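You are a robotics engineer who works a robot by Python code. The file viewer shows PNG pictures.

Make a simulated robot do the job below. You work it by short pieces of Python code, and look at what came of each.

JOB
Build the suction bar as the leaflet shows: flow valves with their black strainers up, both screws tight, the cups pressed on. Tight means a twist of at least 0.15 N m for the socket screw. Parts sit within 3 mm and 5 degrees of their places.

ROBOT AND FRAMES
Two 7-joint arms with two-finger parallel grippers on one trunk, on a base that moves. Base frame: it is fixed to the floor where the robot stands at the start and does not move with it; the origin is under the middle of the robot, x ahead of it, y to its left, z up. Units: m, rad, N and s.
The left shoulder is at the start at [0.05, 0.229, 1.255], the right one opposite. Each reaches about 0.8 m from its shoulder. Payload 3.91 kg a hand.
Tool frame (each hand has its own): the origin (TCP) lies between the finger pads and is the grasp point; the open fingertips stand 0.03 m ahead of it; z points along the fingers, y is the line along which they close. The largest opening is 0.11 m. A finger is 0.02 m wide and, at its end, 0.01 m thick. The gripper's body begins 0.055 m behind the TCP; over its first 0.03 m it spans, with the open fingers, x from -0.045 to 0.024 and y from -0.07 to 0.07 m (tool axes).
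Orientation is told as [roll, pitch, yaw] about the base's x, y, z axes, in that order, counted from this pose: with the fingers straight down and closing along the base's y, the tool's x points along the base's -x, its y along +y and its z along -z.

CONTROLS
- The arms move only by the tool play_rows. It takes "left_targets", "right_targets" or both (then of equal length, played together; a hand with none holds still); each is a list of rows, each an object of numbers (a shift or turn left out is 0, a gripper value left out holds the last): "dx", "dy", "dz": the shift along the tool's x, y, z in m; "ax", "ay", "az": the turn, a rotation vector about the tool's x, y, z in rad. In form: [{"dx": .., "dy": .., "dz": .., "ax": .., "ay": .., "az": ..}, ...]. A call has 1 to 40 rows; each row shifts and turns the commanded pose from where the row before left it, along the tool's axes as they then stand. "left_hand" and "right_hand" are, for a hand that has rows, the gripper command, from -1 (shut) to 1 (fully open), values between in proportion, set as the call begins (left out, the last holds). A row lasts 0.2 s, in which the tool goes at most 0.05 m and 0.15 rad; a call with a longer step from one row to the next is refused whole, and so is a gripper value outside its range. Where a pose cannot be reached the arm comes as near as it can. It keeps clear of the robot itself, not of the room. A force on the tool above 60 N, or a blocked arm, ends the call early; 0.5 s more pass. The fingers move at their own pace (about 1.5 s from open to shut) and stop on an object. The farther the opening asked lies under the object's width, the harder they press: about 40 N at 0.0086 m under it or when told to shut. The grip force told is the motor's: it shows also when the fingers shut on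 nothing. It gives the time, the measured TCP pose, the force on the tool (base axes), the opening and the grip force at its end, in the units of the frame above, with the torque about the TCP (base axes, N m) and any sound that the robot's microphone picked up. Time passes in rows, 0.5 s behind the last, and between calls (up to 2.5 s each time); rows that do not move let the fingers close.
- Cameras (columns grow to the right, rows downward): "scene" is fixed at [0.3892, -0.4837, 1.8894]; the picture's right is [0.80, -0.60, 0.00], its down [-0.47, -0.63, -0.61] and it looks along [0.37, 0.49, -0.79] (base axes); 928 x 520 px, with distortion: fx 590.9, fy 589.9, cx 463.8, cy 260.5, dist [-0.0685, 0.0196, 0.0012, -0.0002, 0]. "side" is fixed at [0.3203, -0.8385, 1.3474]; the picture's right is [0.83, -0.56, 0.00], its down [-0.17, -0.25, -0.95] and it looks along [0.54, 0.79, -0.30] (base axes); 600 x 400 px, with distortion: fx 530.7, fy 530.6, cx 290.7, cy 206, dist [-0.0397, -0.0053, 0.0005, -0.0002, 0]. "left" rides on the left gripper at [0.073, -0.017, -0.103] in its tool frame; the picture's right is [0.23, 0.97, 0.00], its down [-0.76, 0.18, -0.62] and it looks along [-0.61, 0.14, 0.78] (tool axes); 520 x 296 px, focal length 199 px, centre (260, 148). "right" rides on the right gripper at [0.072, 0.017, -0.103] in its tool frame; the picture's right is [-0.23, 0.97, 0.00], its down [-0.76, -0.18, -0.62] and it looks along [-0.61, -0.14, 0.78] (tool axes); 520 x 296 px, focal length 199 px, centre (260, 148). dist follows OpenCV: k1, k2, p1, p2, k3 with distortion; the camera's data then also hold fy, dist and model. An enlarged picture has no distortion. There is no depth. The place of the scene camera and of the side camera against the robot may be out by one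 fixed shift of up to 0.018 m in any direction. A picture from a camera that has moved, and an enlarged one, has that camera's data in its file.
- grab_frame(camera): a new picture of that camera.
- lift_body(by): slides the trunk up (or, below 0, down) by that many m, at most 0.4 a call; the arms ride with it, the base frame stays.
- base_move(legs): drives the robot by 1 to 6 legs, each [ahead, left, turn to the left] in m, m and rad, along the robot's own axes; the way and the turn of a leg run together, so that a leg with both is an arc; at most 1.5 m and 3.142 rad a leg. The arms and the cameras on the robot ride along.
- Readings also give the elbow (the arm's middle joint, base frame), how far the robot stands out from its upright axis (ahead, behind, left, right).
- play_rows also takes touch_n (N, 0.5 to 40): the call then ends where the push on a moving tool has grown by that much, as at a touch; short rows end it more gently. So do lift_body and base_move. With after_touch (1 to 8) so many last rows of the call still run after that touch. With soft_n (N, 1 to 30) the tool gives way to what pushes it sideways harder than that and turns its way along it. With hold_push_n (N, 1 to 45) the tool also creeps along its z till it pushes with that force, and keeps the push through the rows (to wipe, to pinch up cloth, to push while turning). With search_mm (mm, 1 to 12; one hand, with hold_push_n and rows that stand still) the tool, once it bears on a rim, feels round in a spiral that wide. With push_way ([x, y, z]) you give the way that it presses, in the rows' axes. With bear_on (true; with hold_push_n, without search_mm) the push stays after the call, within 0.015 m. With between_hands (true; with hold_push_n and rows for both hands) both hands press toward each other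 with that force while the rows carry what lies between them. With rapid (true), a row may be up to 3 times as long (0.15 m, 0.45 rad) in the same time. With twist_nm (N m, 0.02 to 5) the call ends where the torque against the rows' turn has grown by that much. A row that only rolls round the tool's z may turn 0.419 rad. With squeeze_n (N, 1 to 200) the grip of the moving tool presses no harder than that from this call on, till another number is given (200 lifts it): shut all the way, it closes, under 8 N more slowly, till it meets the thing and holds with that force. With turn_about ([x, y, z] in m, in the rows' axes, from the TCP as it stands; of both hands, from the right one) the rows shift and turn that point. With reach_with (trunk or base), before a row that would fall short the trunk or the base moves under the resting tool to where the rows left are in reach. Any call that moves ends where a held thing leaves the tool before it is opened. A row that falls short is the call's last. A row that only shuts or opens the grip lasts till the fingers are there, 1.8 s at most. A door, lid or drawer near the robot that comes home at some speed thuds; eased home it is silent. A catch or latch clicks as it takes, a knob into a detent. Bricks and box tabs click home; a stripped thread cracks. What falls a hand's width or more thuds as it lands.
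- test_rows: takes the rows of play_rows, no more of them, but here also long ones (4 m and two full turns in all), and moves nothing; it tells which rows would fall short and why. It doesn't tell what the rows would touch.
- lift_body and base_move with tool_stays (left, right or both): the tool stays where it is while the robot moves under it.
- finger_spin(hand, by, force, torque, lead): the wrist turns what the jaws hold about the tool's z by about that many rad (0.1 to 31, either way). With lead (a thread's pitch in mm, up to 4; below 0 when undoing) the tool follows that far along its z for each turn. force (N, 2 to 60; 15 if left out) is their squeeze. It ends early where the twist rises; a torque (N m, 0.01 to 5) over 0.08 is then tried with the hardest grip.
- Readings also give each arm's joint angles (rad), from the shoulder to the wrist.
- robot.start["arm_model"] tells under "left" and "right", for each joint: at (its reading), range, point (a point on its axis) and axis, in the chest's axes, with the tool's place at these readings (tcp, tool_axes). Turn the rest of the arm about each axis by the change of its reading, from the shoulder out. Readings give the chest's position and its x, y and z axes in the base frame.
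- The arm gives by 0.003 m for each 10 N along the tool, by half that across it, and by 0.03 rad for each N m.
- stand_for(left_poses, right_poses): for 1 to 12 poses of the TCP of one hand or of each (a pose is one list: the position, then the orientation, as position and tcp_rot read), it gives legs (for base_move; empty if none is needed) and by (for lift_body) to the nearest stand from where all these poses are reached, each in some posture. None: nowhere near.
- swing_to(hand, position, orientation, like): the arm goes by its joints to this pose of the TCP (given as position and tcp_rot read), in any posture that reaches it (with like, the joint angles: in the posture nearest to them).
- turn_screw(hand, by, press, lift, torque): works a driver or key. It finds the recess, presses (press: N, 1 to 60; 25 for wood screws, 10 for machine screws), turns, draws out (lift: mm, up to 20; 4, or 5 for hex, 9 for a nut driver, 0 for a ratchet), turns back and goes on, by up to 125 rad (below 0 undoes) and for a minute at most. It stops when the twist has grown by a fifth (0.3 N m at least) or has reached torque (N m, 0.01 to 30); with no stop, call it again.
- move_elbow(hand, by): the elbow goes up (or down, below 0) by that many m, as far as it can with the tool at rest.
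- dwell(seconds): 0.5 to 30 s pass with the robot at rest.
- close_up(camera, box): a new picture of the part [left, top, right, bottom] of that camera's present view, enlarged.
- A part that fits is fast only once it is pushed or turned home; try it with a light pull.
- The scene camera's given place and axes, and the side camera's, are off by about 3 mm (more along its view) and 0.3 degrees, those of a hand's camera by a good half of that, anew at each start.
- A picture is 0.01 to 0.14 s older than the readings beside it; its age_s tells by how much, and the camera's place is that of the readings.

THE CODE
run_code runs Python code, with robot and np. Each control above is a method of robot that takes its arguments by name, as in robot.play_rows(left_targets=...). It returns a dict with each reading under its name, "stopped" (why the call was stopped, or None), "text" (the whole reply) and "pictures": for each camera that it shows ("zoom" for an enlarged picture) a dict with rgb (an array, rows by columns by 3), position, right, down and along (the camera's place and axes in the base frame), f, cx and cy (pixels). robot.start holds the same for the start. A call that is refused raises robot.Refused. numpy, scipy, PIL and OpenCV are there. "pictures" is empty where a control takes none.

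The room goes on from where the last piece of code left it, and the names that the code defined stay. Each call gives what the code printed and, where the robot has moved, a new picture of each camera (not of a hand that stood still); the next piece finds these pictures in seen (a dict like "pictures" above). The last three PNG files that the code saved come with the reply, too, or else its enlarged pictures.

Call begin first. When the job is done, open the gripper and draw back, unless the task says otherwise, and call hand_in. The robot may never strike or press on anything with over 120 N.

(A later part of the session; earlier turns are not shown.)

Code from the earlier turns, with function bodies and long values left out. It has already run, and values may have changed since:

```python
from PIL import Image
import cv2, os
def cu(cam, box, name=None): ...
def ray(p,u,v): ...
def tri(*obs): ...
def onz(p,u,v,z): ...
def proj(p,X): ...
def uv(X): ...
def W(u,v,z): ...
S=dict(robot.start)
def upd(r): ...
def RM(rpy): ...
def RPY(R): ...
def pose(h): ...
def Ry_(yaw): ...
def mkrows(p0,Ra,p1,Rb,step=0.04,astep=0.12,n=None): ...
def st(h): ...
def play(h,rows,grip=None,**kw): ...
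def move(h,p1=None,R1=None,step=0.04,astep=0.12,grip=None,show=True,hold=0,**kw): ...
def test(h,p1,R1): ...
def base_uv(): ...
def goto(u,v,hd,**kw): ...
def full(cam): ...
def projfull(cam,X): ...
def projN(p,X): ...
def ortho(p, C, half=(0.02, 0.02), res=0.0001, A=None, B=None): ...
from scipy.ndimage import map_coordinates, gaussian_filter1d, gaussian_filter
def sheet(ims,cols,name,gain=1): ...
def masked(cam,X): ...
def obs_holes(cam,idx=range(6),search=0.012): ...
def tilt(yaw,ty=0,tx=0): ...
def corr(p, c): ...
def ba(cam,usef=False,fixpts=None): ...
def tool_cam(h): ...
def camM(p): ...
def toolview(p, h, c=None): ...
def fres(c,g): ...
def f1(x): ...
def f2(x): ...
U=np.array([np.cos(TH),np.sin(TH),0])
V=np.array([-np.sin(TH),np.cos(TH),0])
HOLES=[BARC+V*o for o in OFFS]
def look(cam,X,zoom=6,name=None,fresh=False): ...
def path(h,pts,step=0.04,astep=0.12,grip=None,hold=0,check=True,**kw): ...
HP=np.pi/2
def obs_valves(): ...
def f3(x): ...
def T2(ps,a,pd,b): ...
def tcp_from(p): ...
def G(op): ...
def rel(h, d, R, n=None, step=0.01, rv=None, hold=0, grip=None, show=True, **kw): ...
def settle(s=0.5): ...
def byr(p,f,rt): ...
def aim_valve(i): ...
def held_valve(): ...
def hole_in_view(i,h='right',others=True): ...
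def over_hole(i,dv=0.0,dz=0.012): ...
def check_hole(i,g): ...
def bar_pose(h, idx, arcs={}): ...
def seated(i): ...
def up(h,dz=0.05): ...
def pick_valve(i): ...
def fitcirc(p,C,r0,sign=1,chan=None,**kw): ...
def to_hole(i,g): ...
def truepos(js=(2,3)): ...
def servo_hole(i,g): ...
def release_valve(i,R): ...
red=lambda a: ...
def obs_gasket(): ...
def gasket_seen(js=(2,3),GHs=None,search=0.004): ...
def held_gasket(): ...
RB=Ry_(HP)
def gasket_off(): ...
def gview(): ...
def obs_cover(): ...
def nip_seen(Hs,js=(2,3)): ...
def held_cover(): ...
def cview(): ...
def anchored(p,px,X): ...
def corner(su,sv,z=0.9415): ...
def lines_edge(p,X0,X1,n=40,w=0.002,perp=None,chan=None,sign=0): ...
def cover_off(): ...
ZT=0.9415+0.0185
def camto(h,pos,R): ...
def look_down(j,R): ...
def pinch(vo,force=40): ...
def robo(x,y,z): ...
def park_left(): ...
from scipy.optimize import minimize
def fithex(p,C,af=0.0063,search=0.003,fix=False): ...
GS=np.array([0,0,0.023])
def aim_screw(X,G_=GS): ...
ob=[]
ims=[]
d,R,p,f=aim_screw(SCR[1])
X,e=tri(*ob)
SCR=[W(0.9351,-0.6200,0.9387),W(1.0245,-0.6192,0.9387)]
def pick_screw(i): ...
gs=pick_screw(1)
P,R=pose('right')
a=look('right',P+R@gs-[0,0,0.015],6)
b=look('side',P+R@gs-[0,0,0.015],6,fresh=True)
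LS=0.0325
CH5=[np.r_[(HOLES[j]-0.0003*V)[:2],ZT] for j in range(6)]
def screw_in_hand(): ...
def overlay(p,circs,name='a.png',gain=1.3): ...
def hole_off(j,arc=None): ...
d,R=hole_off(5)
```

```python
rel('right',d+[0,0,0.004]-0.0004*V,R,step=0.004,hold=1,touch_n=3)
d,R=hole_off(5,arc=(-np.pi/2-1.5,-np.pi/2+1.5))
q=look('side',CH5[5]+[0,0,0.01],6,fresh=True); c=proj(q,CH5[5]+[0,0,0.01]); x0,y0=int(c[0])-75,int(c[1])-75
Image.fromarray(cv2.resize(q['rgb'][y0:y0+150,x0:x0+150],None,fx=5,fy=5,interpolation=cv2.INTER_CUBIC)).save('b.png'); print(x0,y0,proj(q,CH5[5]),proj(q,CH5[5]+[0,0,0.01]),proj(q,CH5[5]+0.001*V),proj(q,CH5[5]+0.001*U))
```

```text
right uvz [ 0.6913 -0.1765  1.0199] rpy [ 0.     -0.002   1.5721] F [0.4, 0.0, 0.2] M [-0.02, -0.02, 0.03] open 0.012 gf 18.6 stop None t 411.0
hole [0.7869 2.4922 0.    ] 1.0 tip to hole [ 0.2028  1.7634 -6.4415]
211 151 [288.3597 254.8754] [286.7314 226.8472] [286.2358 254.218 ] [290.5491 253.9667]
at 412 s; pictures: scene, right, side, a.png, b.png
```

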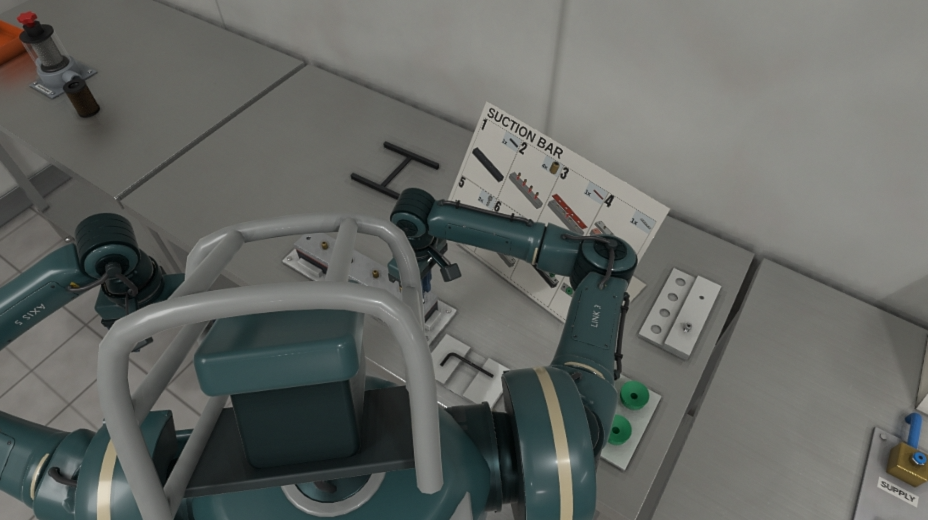

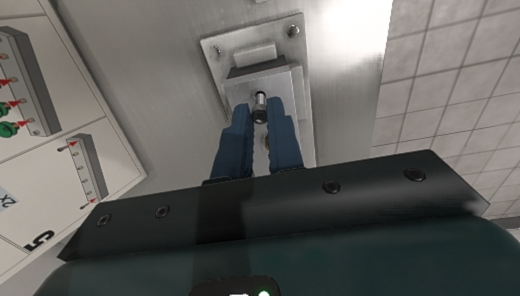

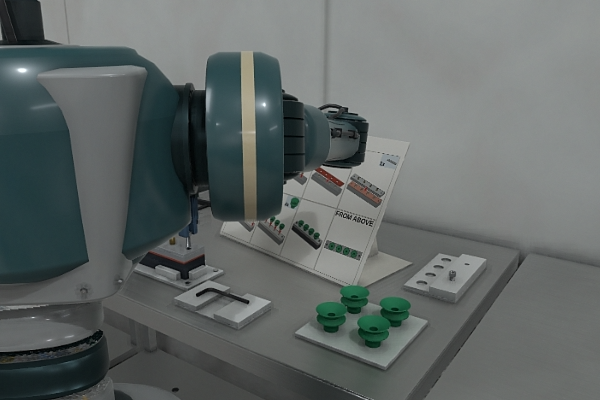

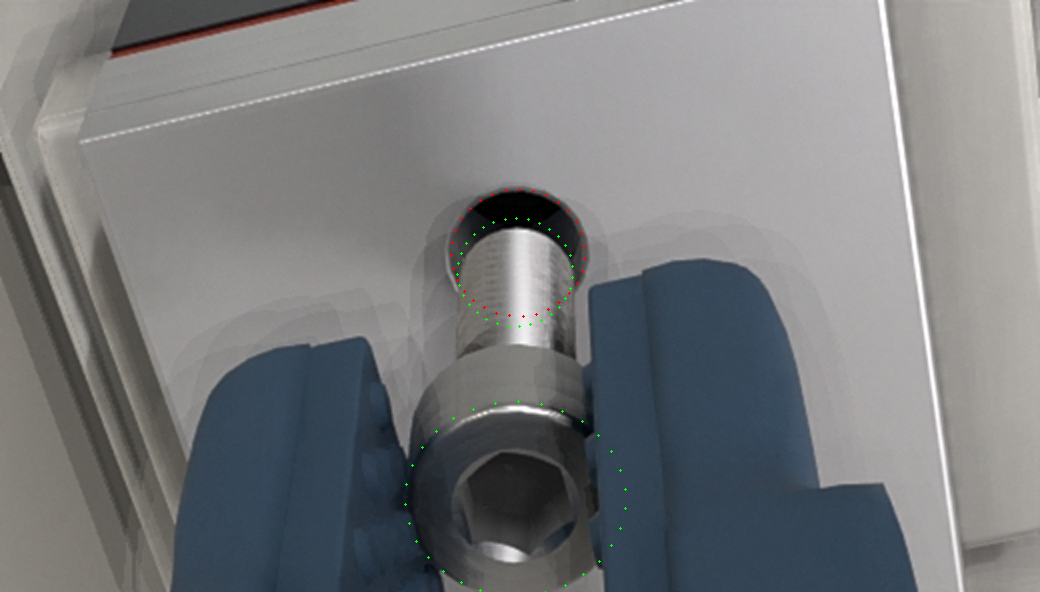

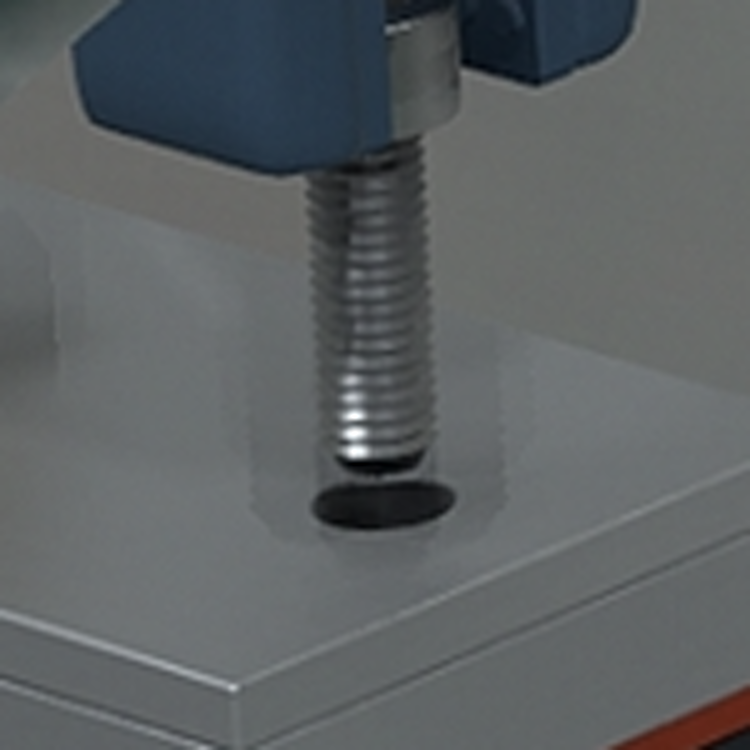

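```python
z0=pose('right')[0][2]
r=rel('right',[0,0,-0.026],R,step=0.001,touch_n=4)
settle(); st('right'); print('went down',(z0-pose('right')[0][2])*1000)
def sview(j,name='b.png'):
    q=look('side',CH5[j]+[0,0,0.01],6,fresh=True); c=proj(q,CH5[j]+[0,0,0.01]); x0,y0=max(int(c[0])-75,0),max(int(c[1])-75,0)
    Image.fromarray(cv2.resize(q['rgb'][y0:y0+150,x0:x0+150],None,fx=4,fy=4,interpolation=cv2.INTER_CUBIC)).save(name); return q
sview(5); p,P,R,f=screw_in_hand(); Image.fromarray(p['rgb']).save('a.png')
```

```text
right uvz [ 0.691  -0.1763  0.9968] rpy [-0.002  -0.002   1.5701] F [0.0, 0.3, 1.0] M [0.03, -0.04, -0.02] open 0.012 gf 18.4 stop stopped in row 26 (right hand): the force on the tool changed by as much as was asked; the commanded pose now lies on the row's line, as far along as the tool got t 417.3
right uvz [ 0.6909 -0.1764  0.9968] rpy [ 0.001  -0.004   1.5731] F [-2.1, 1.3, 0.2] M [0.02, 0.0, -0.01] open 0.012 gf 17.9 stop None t 417.8
went down 23.299999999999986
head in hand [0.0001 0.0002 0.024 ] 0.0061207145652262184 1.8987098312883202
at 418 s; pictures: scene, right, side, b.png, a.png
```

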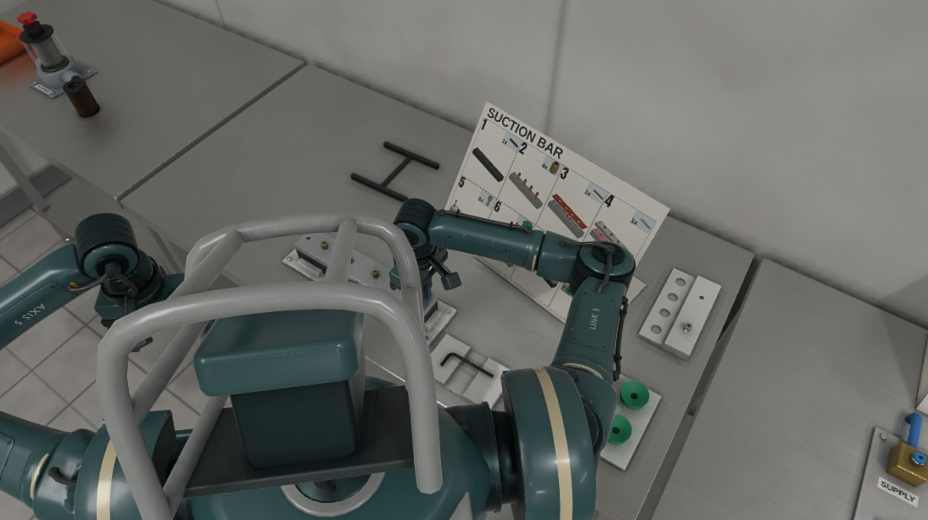

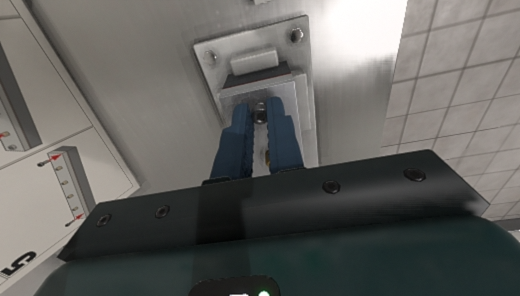

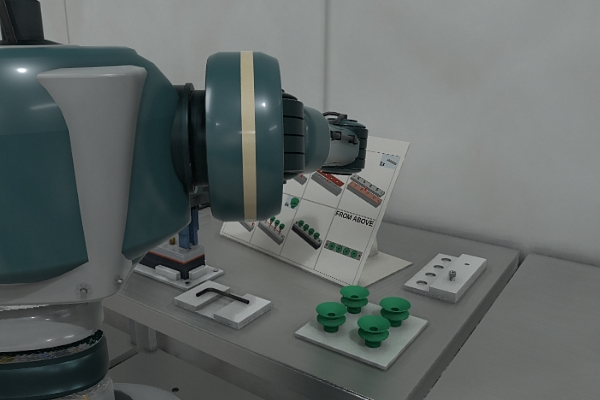

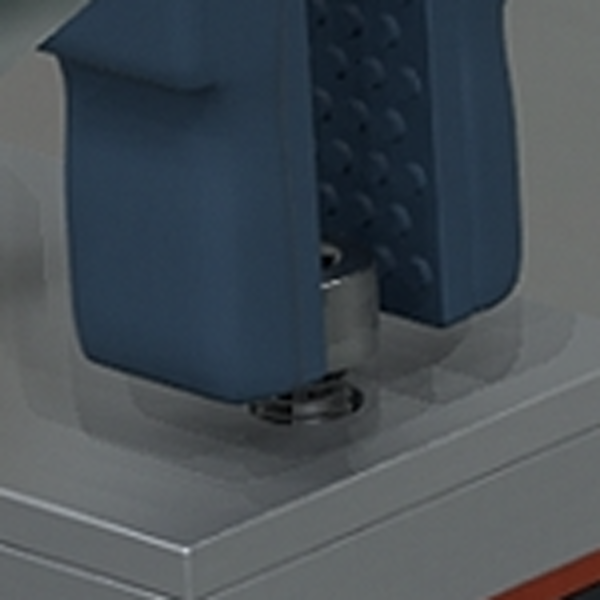

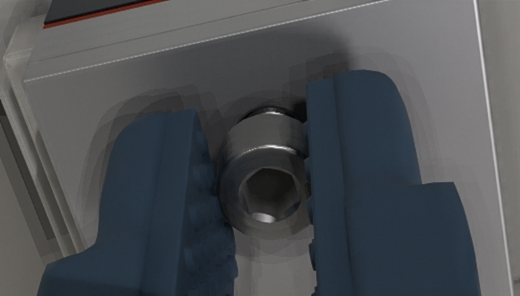

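```python
r=upd(robot.finger_spin(hand='right',by=6.3,force=15,torque=0.06,lead=1.25)); print(r['text']); st('right')
q=sview(5); full('right'); p=look('right',CH5[5]+[0,0,0.008],6,'a.png')
```

```text
clock: 442.7
left_position: [0.3212, 0.1126, 1.1841]
left_tcp_rot: [-0.001, -0.001, 1.055]
left_ft_force: [-0.8, 0.8, 0.0]
left_mean force: [0.03, -0.17, 0.05]
left_moment: [-0.01, 0.05, 0.03]
left_opening: 0.1102
left_gripper_force: 0.2
left_joint angles: [1.766, 1.236, -1.281, 2.33, -1.187, 1.859, -1.981]
left_elbow: [0.0345, 0.1224, 1.2804]
right_position: [0.708, 0.0759, 0.9951]
right_tcp_rot: [0.001, -0.002, 1.909]
right_ft_force: [1.0, -1.1, 0.4]
right_mean force: [0.0, 0.13, -0.06]
right_moment: [0.02, -0.01, 0.05]
right_opening: 0.0198
right_gripper_force: 0.0
right_joint angles: [1.136, 0.466, -1.215, 1.688, 1.199, -1.754, 0.26]
right_elbow: [0.8583, -0.1804, 1.1397]
trunk travel left (down, up): [-0.471, 0.032]
robot x, y, heading: [0.3999, -0.276, 1.053]
stands out: [0.516, 0.295, 0.579, 0.419]
chest position: [0.4001, -0.2763, 1.2507]
chest axes: [[0.4953, 0.8687, 0.0], [-0.8687, 0.4953, 0.0], [0.0, 0.0, 1.0]]
stops so far: 1
fingers rolled: 6.301
strokes: 4
right uvz [ 0.6901 -0.1756  0.9951] rpy [ 0.001  -0.002   1.5531] F [1.0, -1.1, 0.4] M [0.02, -0.01, 0.05] open 0.0198 gf 0.0 stop None t 442.7
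at 443 s; pictures: scene, right, side, b.png, a.png
```

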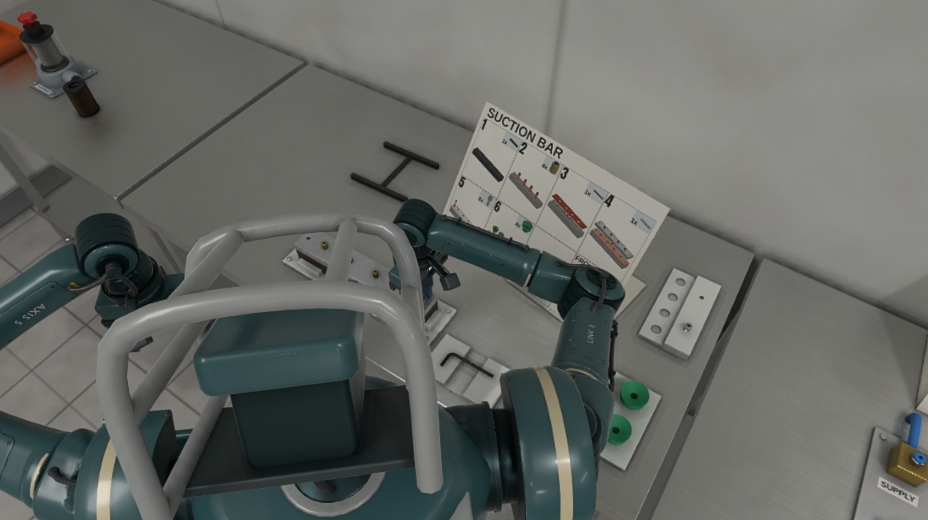

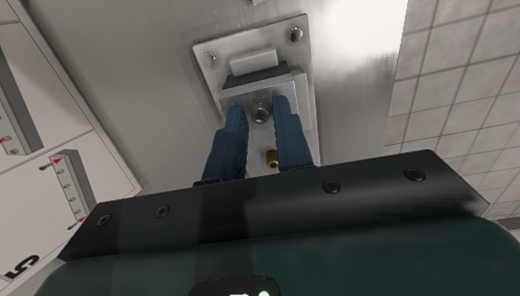

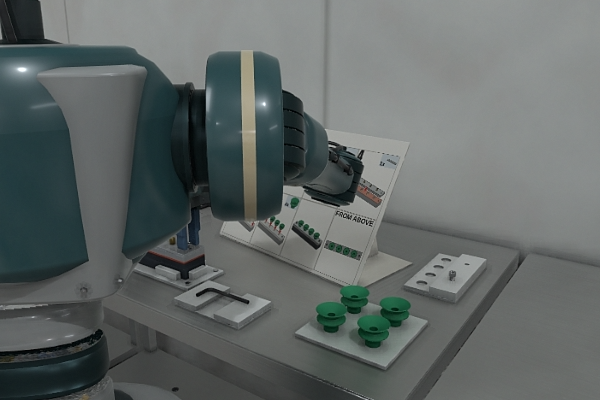

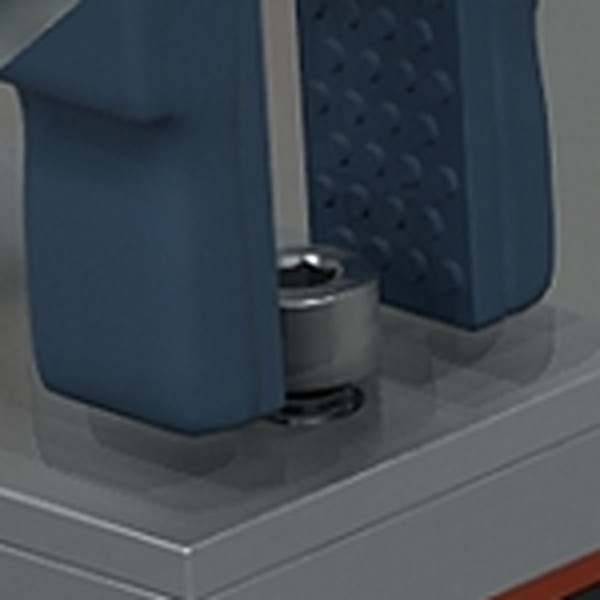

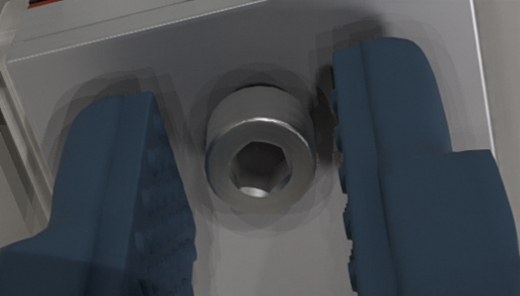

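```python
def elbow(h='right'): return uv(np.array(S[h+'_elbow']))
def spin(by,torque=0.06,force=15,lead=1.25):
    if elbow()[2]<1.19:
        r=upd(robot.move_elbow(hand='right',by=float(1.23-elbow()[2]))); print('elbow',elbow(),r['stopped'])
    r=upd(robot.finger_spin(hand='right',by=by,force=force,torque=torque,lead=lead)); print(r['text'].split('stops so far')[-1]); st('right'); print('elbow',elbow()); return r
r=spin(9.0)
q=sview(5); full('right'); p=look('right',CH5[5]+[0,0,0.008],6,'a.png')
```

```text
elbow [ 0.7642 -0.4657  1.2248] None
: 1
fingers rolled: 9.006
strokes: 5
right uvz [ 0.6909 -0.1747  0.9938] rpy [0.002  0.005  1.9681] F [0.3, 0.5, -0.5] M [-0.01, 0.0, 0.01] open 0.0198 gf 0.1 stop None t 477.2
elbow [ 0.7507 -0.4681  1.1543]
at 477 s; pictures: scene, right, side, b.png, a.png
```

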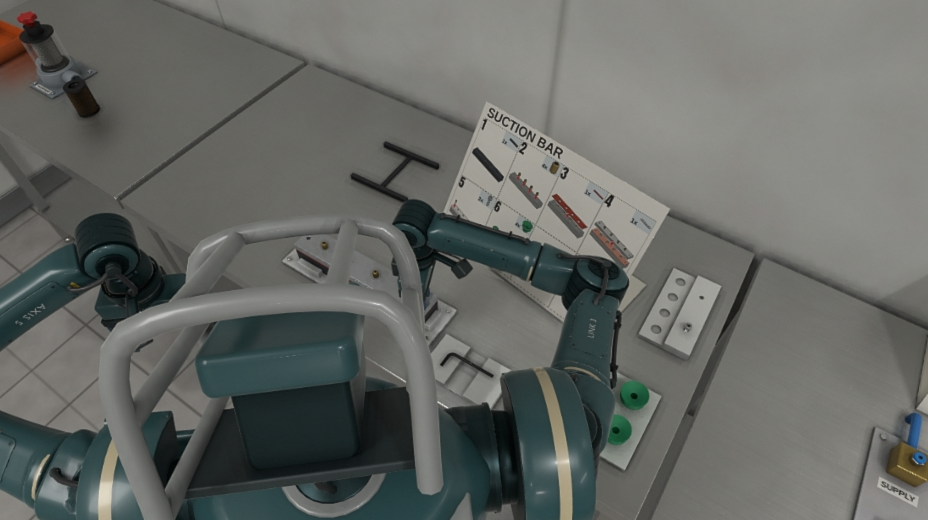

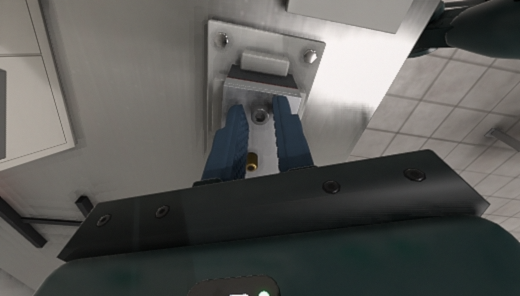

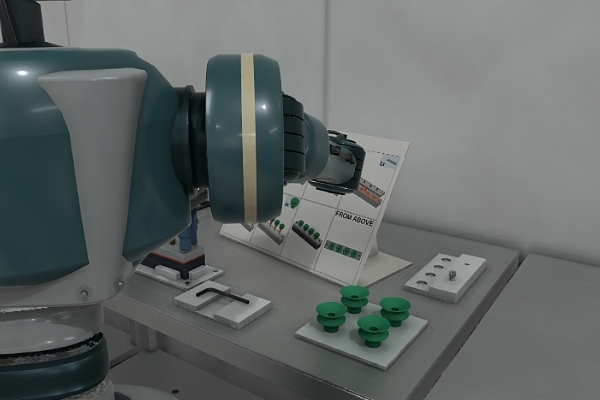

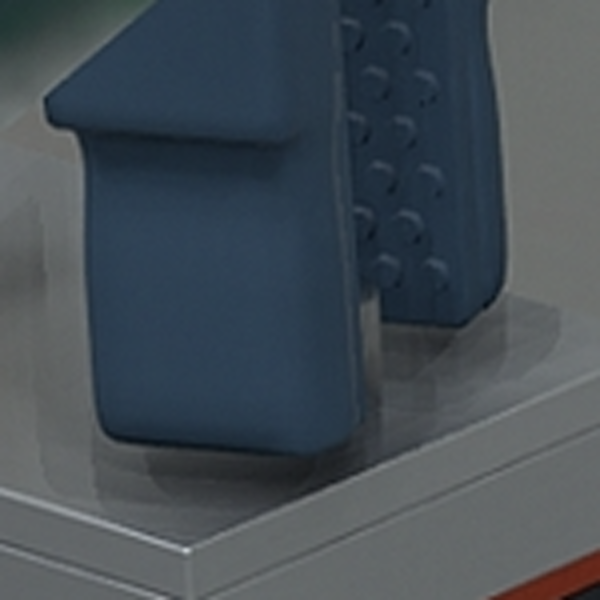

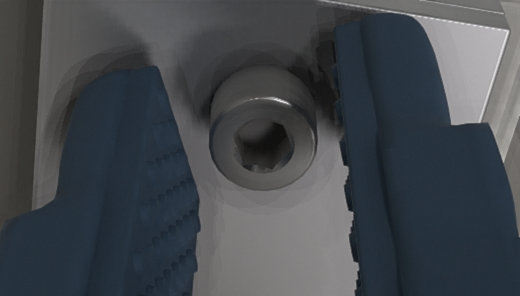

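```python
r=spin(12.0)
q=sview(5); full('right'); p=look('right',CH5[5]+[0,0,0.008],6,'a.png')
```

```text
elbow [ 0.7646 -0.4618  1.2319] None
: 1
fingers rolled: 9.146
strokes: 6
stopped: the twist at the wrist rose to the torque asked for
right uvz [ 0.6894 -0.1747  0.9924] rpy [-0.002   0.016   2.0481] F [1.0, 0.8, 0.4] M [-0.01, 0.03, -0.03] open 0.02 gf 0.0 stop the twist at the wrist rose to the torque asked for t 517.8
elbow [ 0.7471 -0.4671  1.1568]
at 518 s; pictures: scene, right, side, b.png, a.png
```

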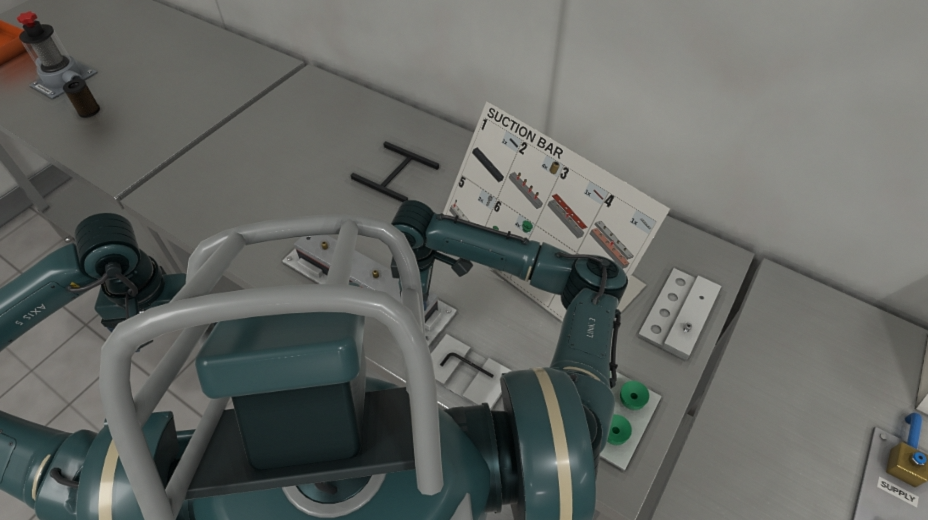

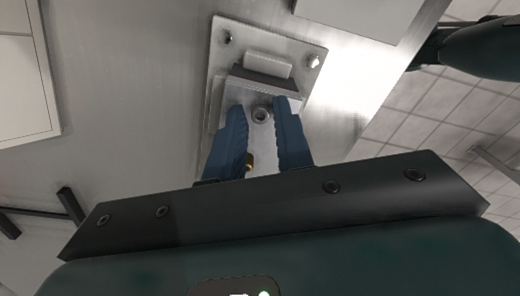

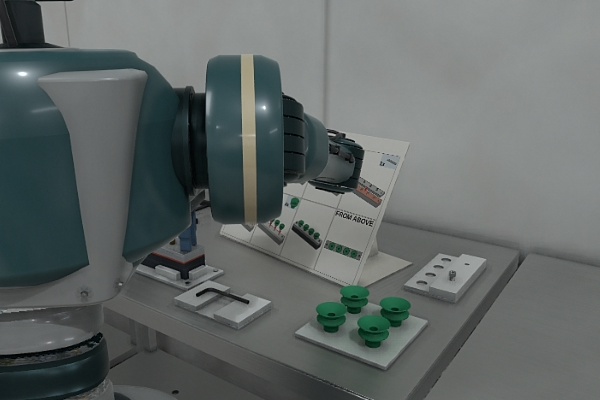

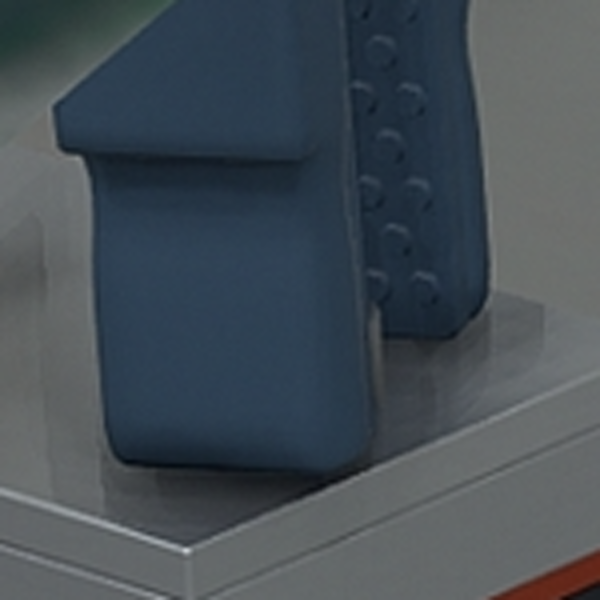

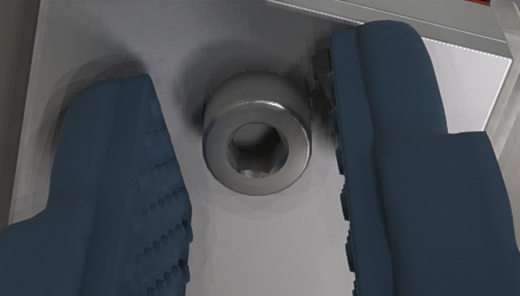

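```python
rel('right',[0,0,0.05],pose('right')[1],step=0.01,hold=1); q=sview(5)
upd(robot.move_elbow(hand='right',by=0.06))
path('right',[(W(0.69,-0.2,1.07),RB),(W(0.72,-0.45,1.07),RB),(W(0.74,-0.60,1.06),RB),(W(0.93,-0.63,1.02),RB)],grip=G(0.032))
path('right',[(SCR[0]-RB@GS+[0,0,0.025],RB)],hold=1,step=0.01)
gs=pick_screw(0)
settle(); full('right'); P,R=pose('right'); a=look('right',P+R@gs-[0,0,0.015],6); b=look('side',P+R@gs-[0,0,0.015],6,fresh=True); sheet([a['rgb'],b['rgb']],2,'a.png',1.3)
```

```text
right uvz [ 0.69   -0.1772  1.044 ] rpy [-0.002   0.014   2.0481] F [0.3, 0.1, -0.4] M [-0.01, 0.04, -0.02] open 0.02 gf 0.1 stop None t 519.2
right uvz [ 0.9286 -0.6287  1.0199] rpy [0.004  0.     1.5741] F [0.3, 0.9, 0.5] M [-0.02, -0.02, 0.0] open 0.0321 gf 0.0 stop None t 524.6
   elbow [ 0.6705 -0.7742  1.2543] q [1.408, 1.609, -1.559, 1.494, 1.592, -1.426, -0.995]
right uvz [ 0.9359 -0.6194  0.9858] rpy [0.002  0.     1.5751] F [-0.5, -0.1, 0.1] M [0.02, 0.02, 0.01] open 0.0321 gf 0.0 stop None t 525.7
   elbow [ 0.6834 -0.7628  1.2504] q [1.351, 1.55, -1.597, 1.438, 1.599, -1.328, -0.993]
screw [ 0.9346 -0.6194  0.9387] 6.123 59.8 2.67 to go [ -2.2665  -0.6976 -25.1893]
right uvz [ 0.9343 -0.6199  0.9692] rpy [0.     0.     1.5731] F [-0.3, 0.1, -0.6] M [-0.02, 0.0, 0.04] open 0.0321 gf 0.0 stop None t 527.6
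screw [ 0.9351 -0.6203  0.9387] 6.163 0.4 2.64 to go [ 0.102   0.4923 -8.364 ]
screw [ 0.9348 -0.6194  0.9387] 6.177 0.0 2.59 to go [-0.8712  0.3016  0.5045]
screw [ 0.9353 -0.62    0.9387] 6.124 0.1 2.53 to go [ 0.0871 -1.8041  0.4131]
screw [ 0.9334 -0.6208  0.9387] 6.125 0.3 2.5 to go [1.2149 0.1283 0.5896]
right uvz [ 0.9347 -0.6193  0.9609] rpy [0.     0.     1.5731] F [-0.2, 0.3, 0.7] M [0.04, -0.03, 0.01] open 0.012 gf 17.9 stop None t 533.8
screw [ 0.9352 -0.6193  0.9387] 6.141 60.0 2.29 to go [-0.1332  0.5064 -0.5365]
in hand [-0.0005  0.0001  0.0235]
right uvz [ 0.9364 -0.6205  0.9836] rpy [-0.     -0.001   1.5731] F [-0.7, -0.5, -0.2] M [-0.01, -0.02, 0.0] open 0.012 gf 17.8 stop None t 536.0
right uvz [ 0.9351 -0.6208  0.9963] rpy [0.     0.     1.5731] F [0.3, 0.6, 0.0] M [-0.02, -0.01, 0.05] open 0.012 gf 17.4 stop None t 536.9
at 537 s; pictures: scene, right, side, b.png, a.png
```

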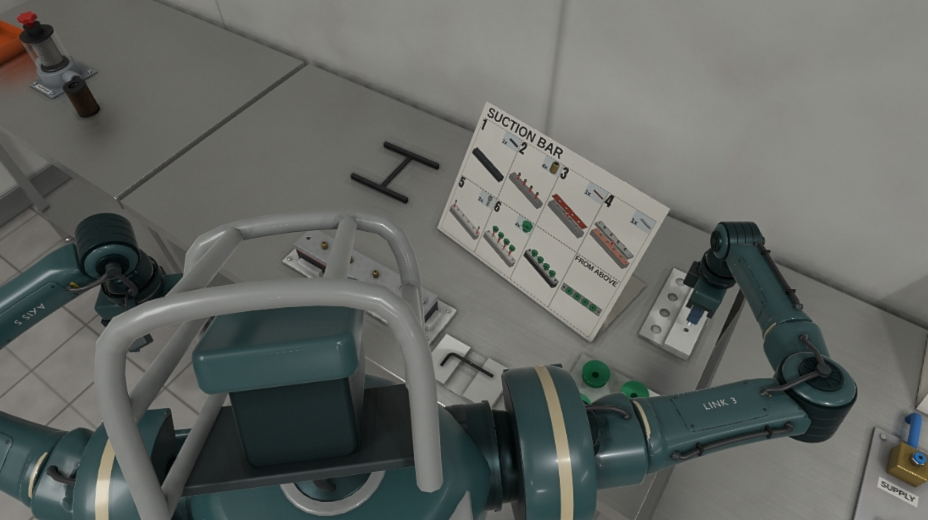

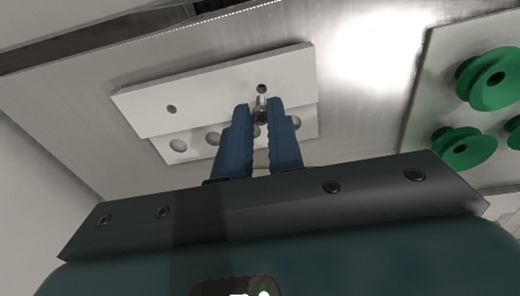

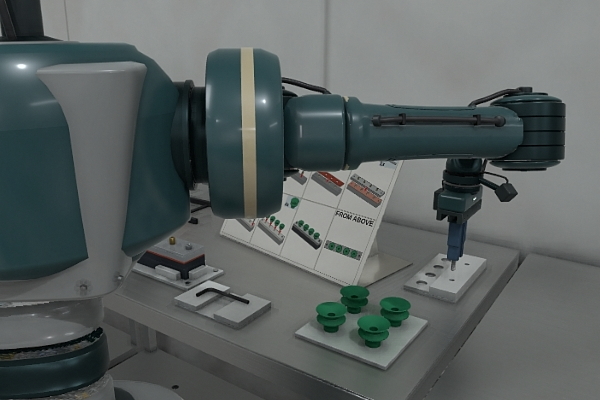

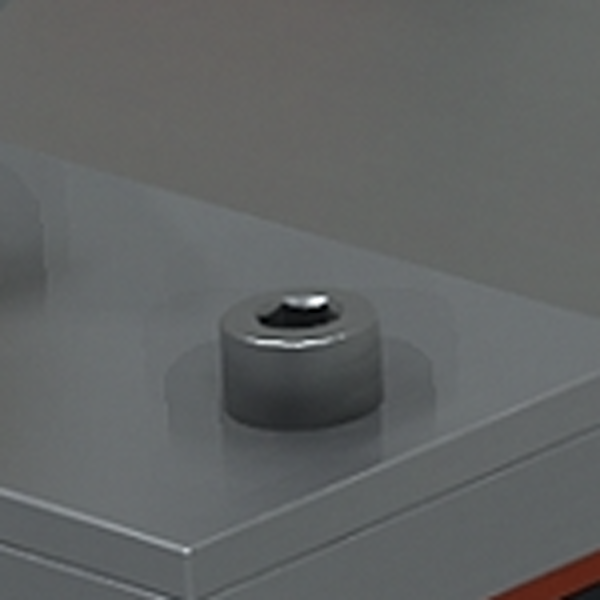

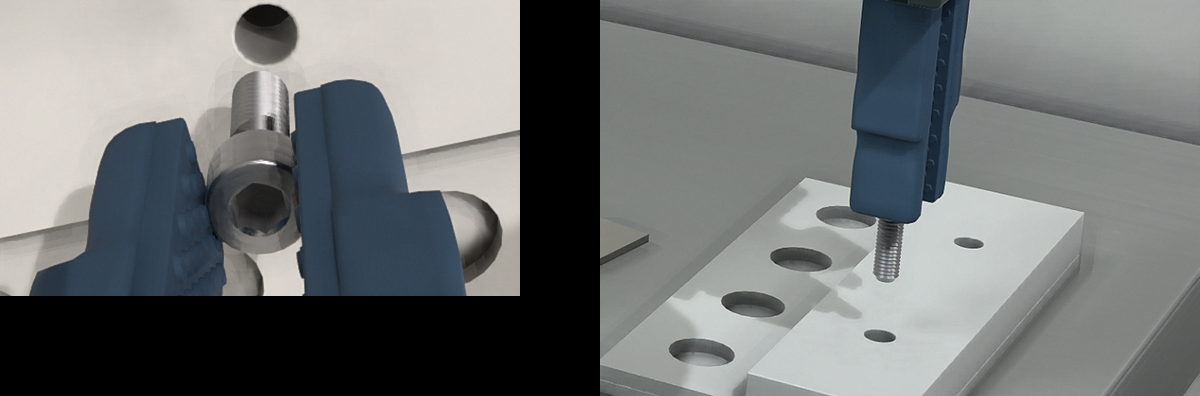

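```python
path('right',[(W(0.92,-0.64,1.05),RB),(W(0.74,-0.60,1.08),RB),(W(0.70,-0.36,1.10),RB)],step=0.03)
goto(0.235,0.17,np.radians(25)); st('right')
path('right',[(CH5[0]+[0,0,0.0565+0.045],RB)],step=0.02)
path('right',[(CH5[0]+0.002*V+[0,0,0.0565+0.016],RB)],step=0.005,hold=1)
screw_in_hand(); d,R=hole_off(0)
rel('right',d+[0,0,0.0045]-0.0004*V,R,step=0.004,hold=1,touch_n=3)
d,R=hole_off(0,arc=(-np.pi/2-1.5,-np.pi/2+1.5))
q=sview(0); print(proj(q,CH5[0]),proj(q,CH5[0]+[0,0,0.01]),proj(q,CH5[0]+0.001*V),proj(q,CH5[0]+0.001*U))
```

```text
right uvz [ 0.7007 -0.3575  1.1017] rpy [-0.003   0.002   1.5651] F [-0.3, 0.4, -0.7] M [0.03, 0.01, 0.0] open 0.012 gf 17.6 stop None t 541.5
   elbow [ 0.752  -0.6522  1.2618] q [1.541, 1.122, -1.433, 2.243, 1.63, -1.669, 0.257]
base [0.2274 0.182  0.4411] None [0.408, 0.295, 0.579, 0.562]
right uvz [0.6466 0.1116 1.1019] rpy [-0.001  -0.001   1.3101] F [0.0, 0.1, -0.1] M [0.0, 0.0, 0.01] open 0.012 gf 17.1 stop None t 547.3
right uvz [0.6886 0.1194 1.0613] rpy [-0.003  -0.002   1.5731] F [-0.5, -0.7, 0.9] M [0.01, 0.01, 0.0] open 0.012 gf 17.2 stop None t 548.4
   elbow [ 0.6292 -0.1751  1.2425] q [1.436, 1.086, -1.445, 2.089, 1.518, -1.604, -0.134]
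right uvz [0.6931 0.1163 1.0311] rpy [0.006  0.004  1.5721] F [-0.1, -0.2, -0.2] M [-0.01, 0.02, 0.03] open 0.012 gf 17.8 stop None t 550.1
   elbow [ 0.6314 -0.1783  1.2284] q [1.379, 1.086, -1.473, 2.066, 1.464, -1.553, -0.152]
head in hand [-0.0006  0.0002  0.0235] 0.006107738238760465 1.9710599402990465
hole [ 2.0083 -0.6211  0.    ] 0.64 tip to hole [ -1.328   -2.0001 -16.6042]
right uvz [0.6902 0.1129 1.0207] rpy [0.006  0.002  1.5721] F [0.9, -0.1, -0.9] M [0.0, 0.03, 0.01] open 0.012 gf 17.6 stop None t 552.3
hole [ 0.3234 -0.8867  0.    ] 0.92 tip to hole [ 0.5274  1.6189 -5.6594]
[292.7395 248.2165] [290.0196 223.6842] [291.1567 247.7267] [294.9706 247.541 ]
at 553 s; pictures: scene, right, left, side, a.png, b.png
```

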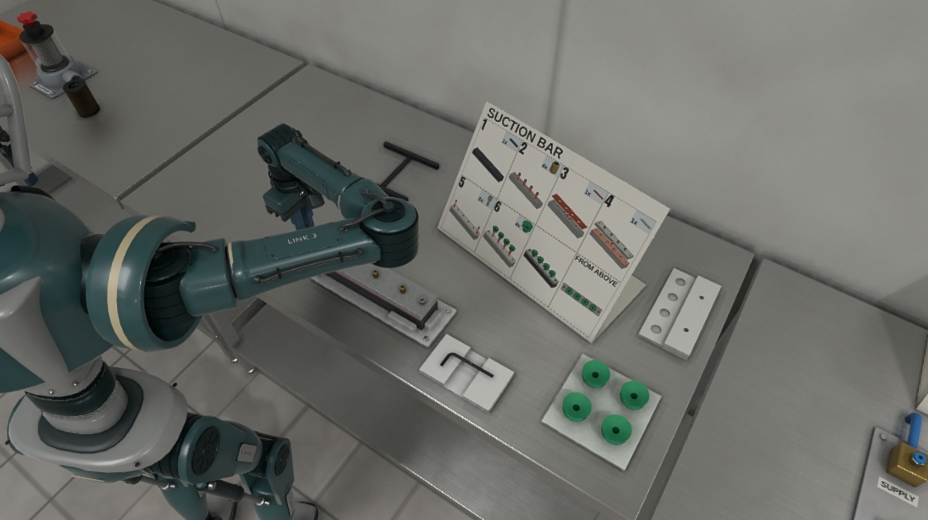

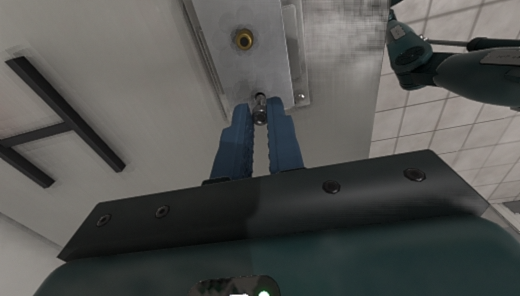

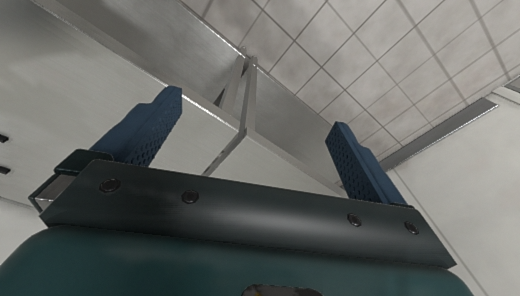

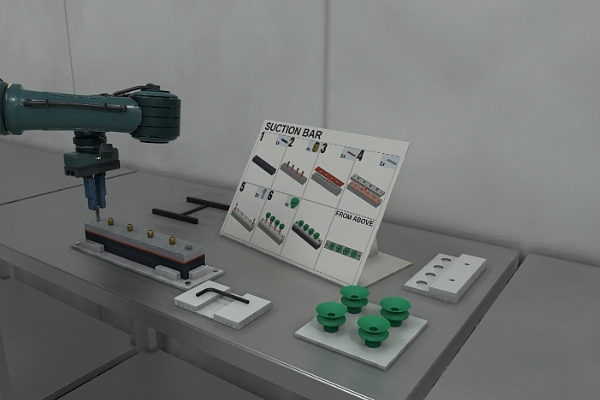

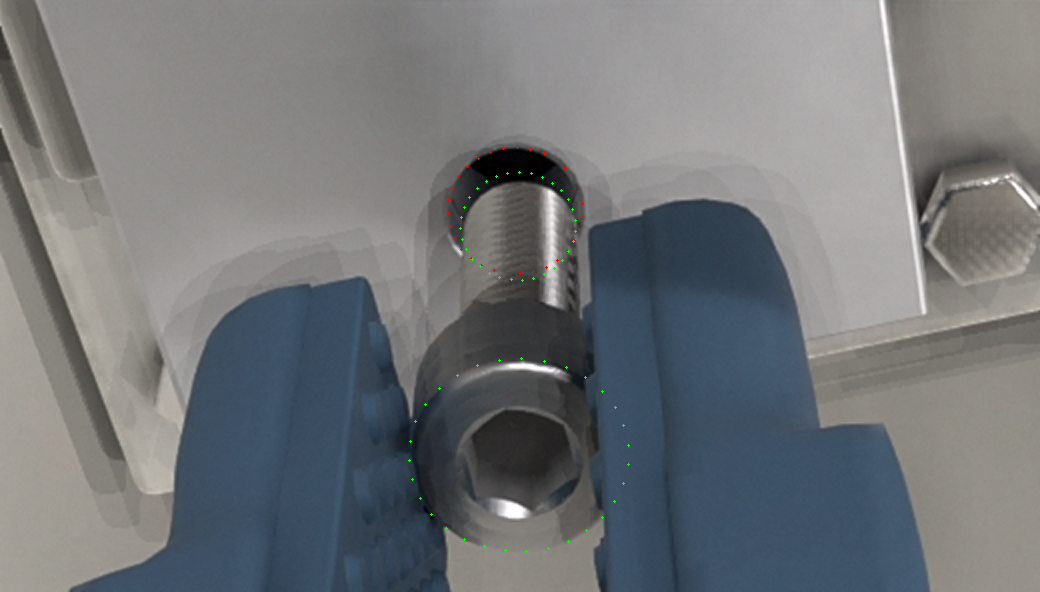

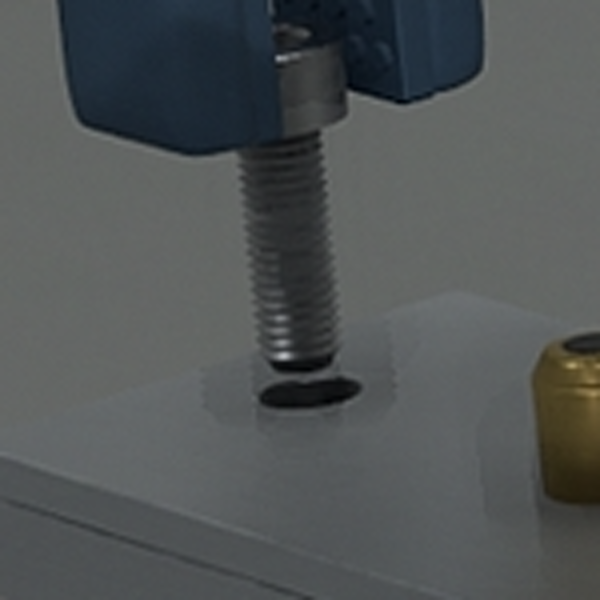

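```python
z0=pose('right')[0][2]
rel('right',0.0004*U,R,hold=1,show=False)
r=rel('right',[0,0,-0.027],R,step=0.001,touch_n=4)
settle(); st('right'); dn=(z0-pose('right')[0][2])*1000; print('went down',dn)
if pose('right')[0][2]<0.9985:
    sview(0,'a.png'); r=spin(9.0)
q=sview(0)
```

```text
right uvz [0.6908 0.1127 0.9972] rpy [0.006  0.004  1.5721] F [-0.6, -0.2, -0.3] M [0.0, -0.02, -0.01] open 0.012 gf 19.1 stop stopped in row 25 (right hand): the force on the tool changed by as much as was asked; the commanded pose now lies on the row's line, as far along as the tool got t 558.8
right uvz [0.6908 0.1127 0.9972] rpy [0.008  0.004  1.5721] F [-1.6, -2.0, 0.3] M [-0.05, 0.0, 0.01] open 0.012 gf 18.2 stop None t 559.4
went down 23.499999999999964
: 1
fingers rolled: 9.006
strokes: 4
right uvz [0.6913 0.1155 0.9944] rpy [-0.016  -0.006  -1.1509] F [0.4, -0.2, 0.4] M [0.03, -0.03, -0.02] open 0.0202 gf 0.2 stop None t 585.0
elbow [ 0.6057 -0.1638  1.1262]
at 585 s; pictures: scene, right, side, a.png, b.png
```

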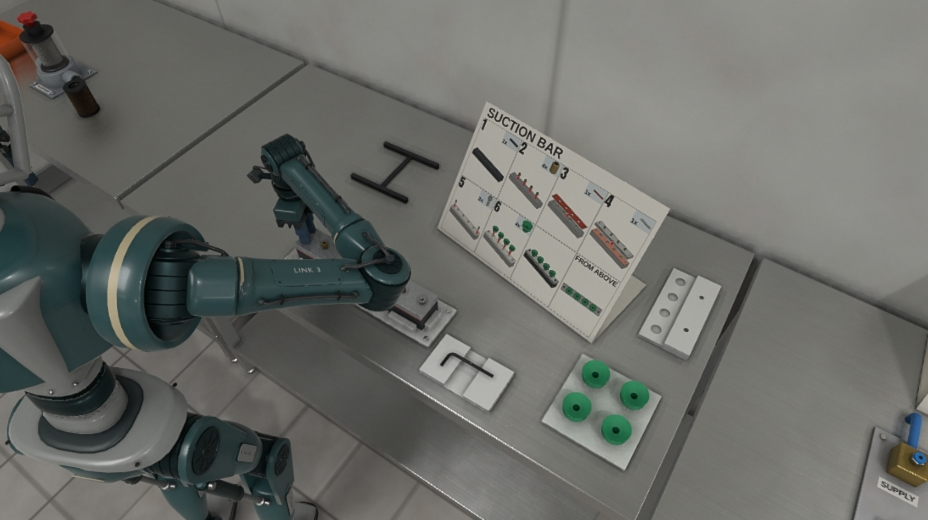

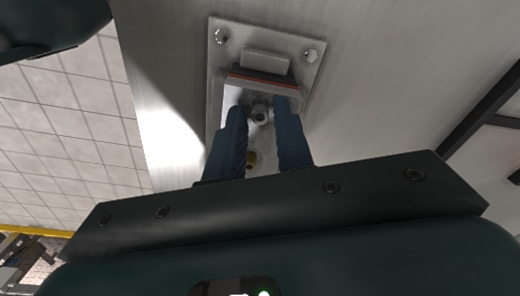

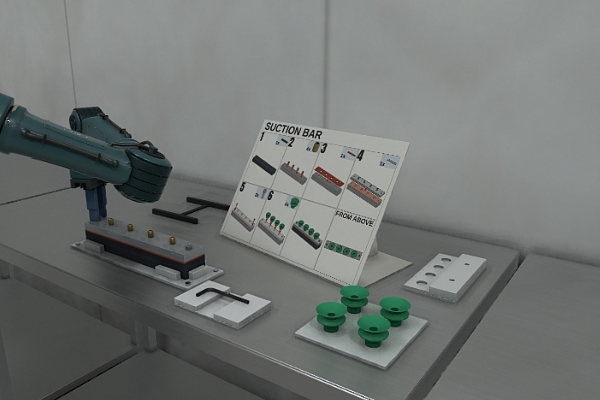

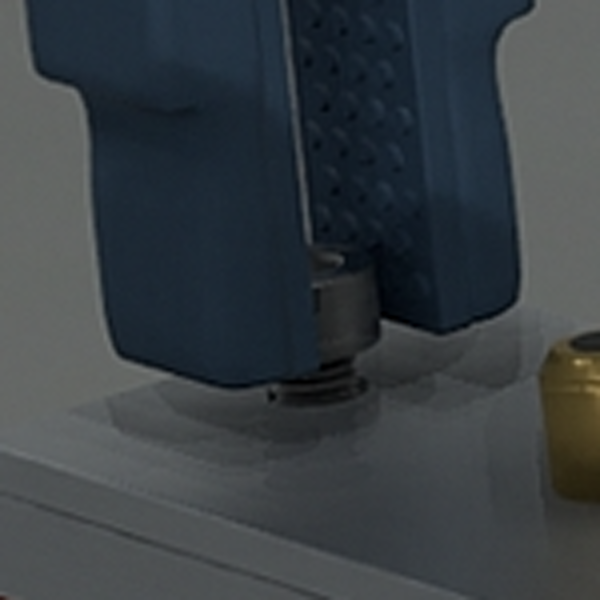

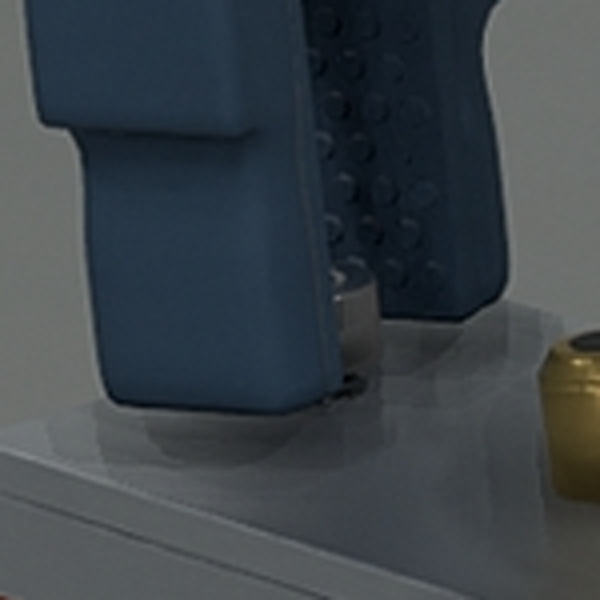

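```python
upd(robot.move_elbow(hand='right',by=0.1))
P,R=pose('right'); path('right',[(P,Ry_(0.3))],hold=1)
X=CH5[0]+[0,0,0.0108]; d,R,p,f=aim_screw(X)
rel('right',[d[0],d[1],0],R,hold=1)
r=spin(9.0)
if not r['stopped']: r=spin(12.0)
q=sview(0)
```

```text
right uvz [0.6912 0.1159 0.9948] rpy [ 0.004  -0.007   0.3001] F [-0.2, -0.1, -0.1] M [-0.02, -0.01, -0.02] open 0.0202 gf 0.0 stop None t 589.5
   elbow [ 0.6303 -0.1756  1.2278] q [1.382, 1.087, -1.597, 2.061, 1.396, -1.436, 1.131]
screw [0.6923 0.1154 0.9708] 6.23 34.9 2.21 to go [ 0.6763 -0.831  -2.5925]
right uvz [0.6912 0.116  0.9943] rpy [ 0.003  -0.006   0.2961] F [-0.3, -0.4, -0.1] M [-0.01, 0.0, -0.01] open 0.0202 gf 0.1 stop None t 590.5
: 1
fingers rolled: 9.006
strokes: 5
right uvz [0.692  0.1165 0.9934] rpy [-0.012  -0.001   0.7151] F [0.5, -0.5, -0.3] M [-0.04, -0.01, 0.02] open 0.0209 gf 0.0 stop None t 624.4
elbow [ 0.6142 -0.1736  1.1563]
elbow [ 0.6278 -0.1752  1.2259] None
: 1
fingers rolled: 6.458
strokes: 5
stopped: the twist at the wrist rose to the torque asked for
right uvz [0.6908 0.115  0.993 ] rpy [-0.012   0.005   1.2951] F [-0.6, -0.7, 0.4] M [-0.01, 0.02, -0.03] open 0.0198 gf 0.0 stop the twist at the wrist rose to the torque asked for t 656.7
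elbow [ 0.6179 -0.1747  1.1767]
at 657 s; pictures: scene, right, side, b.png
```

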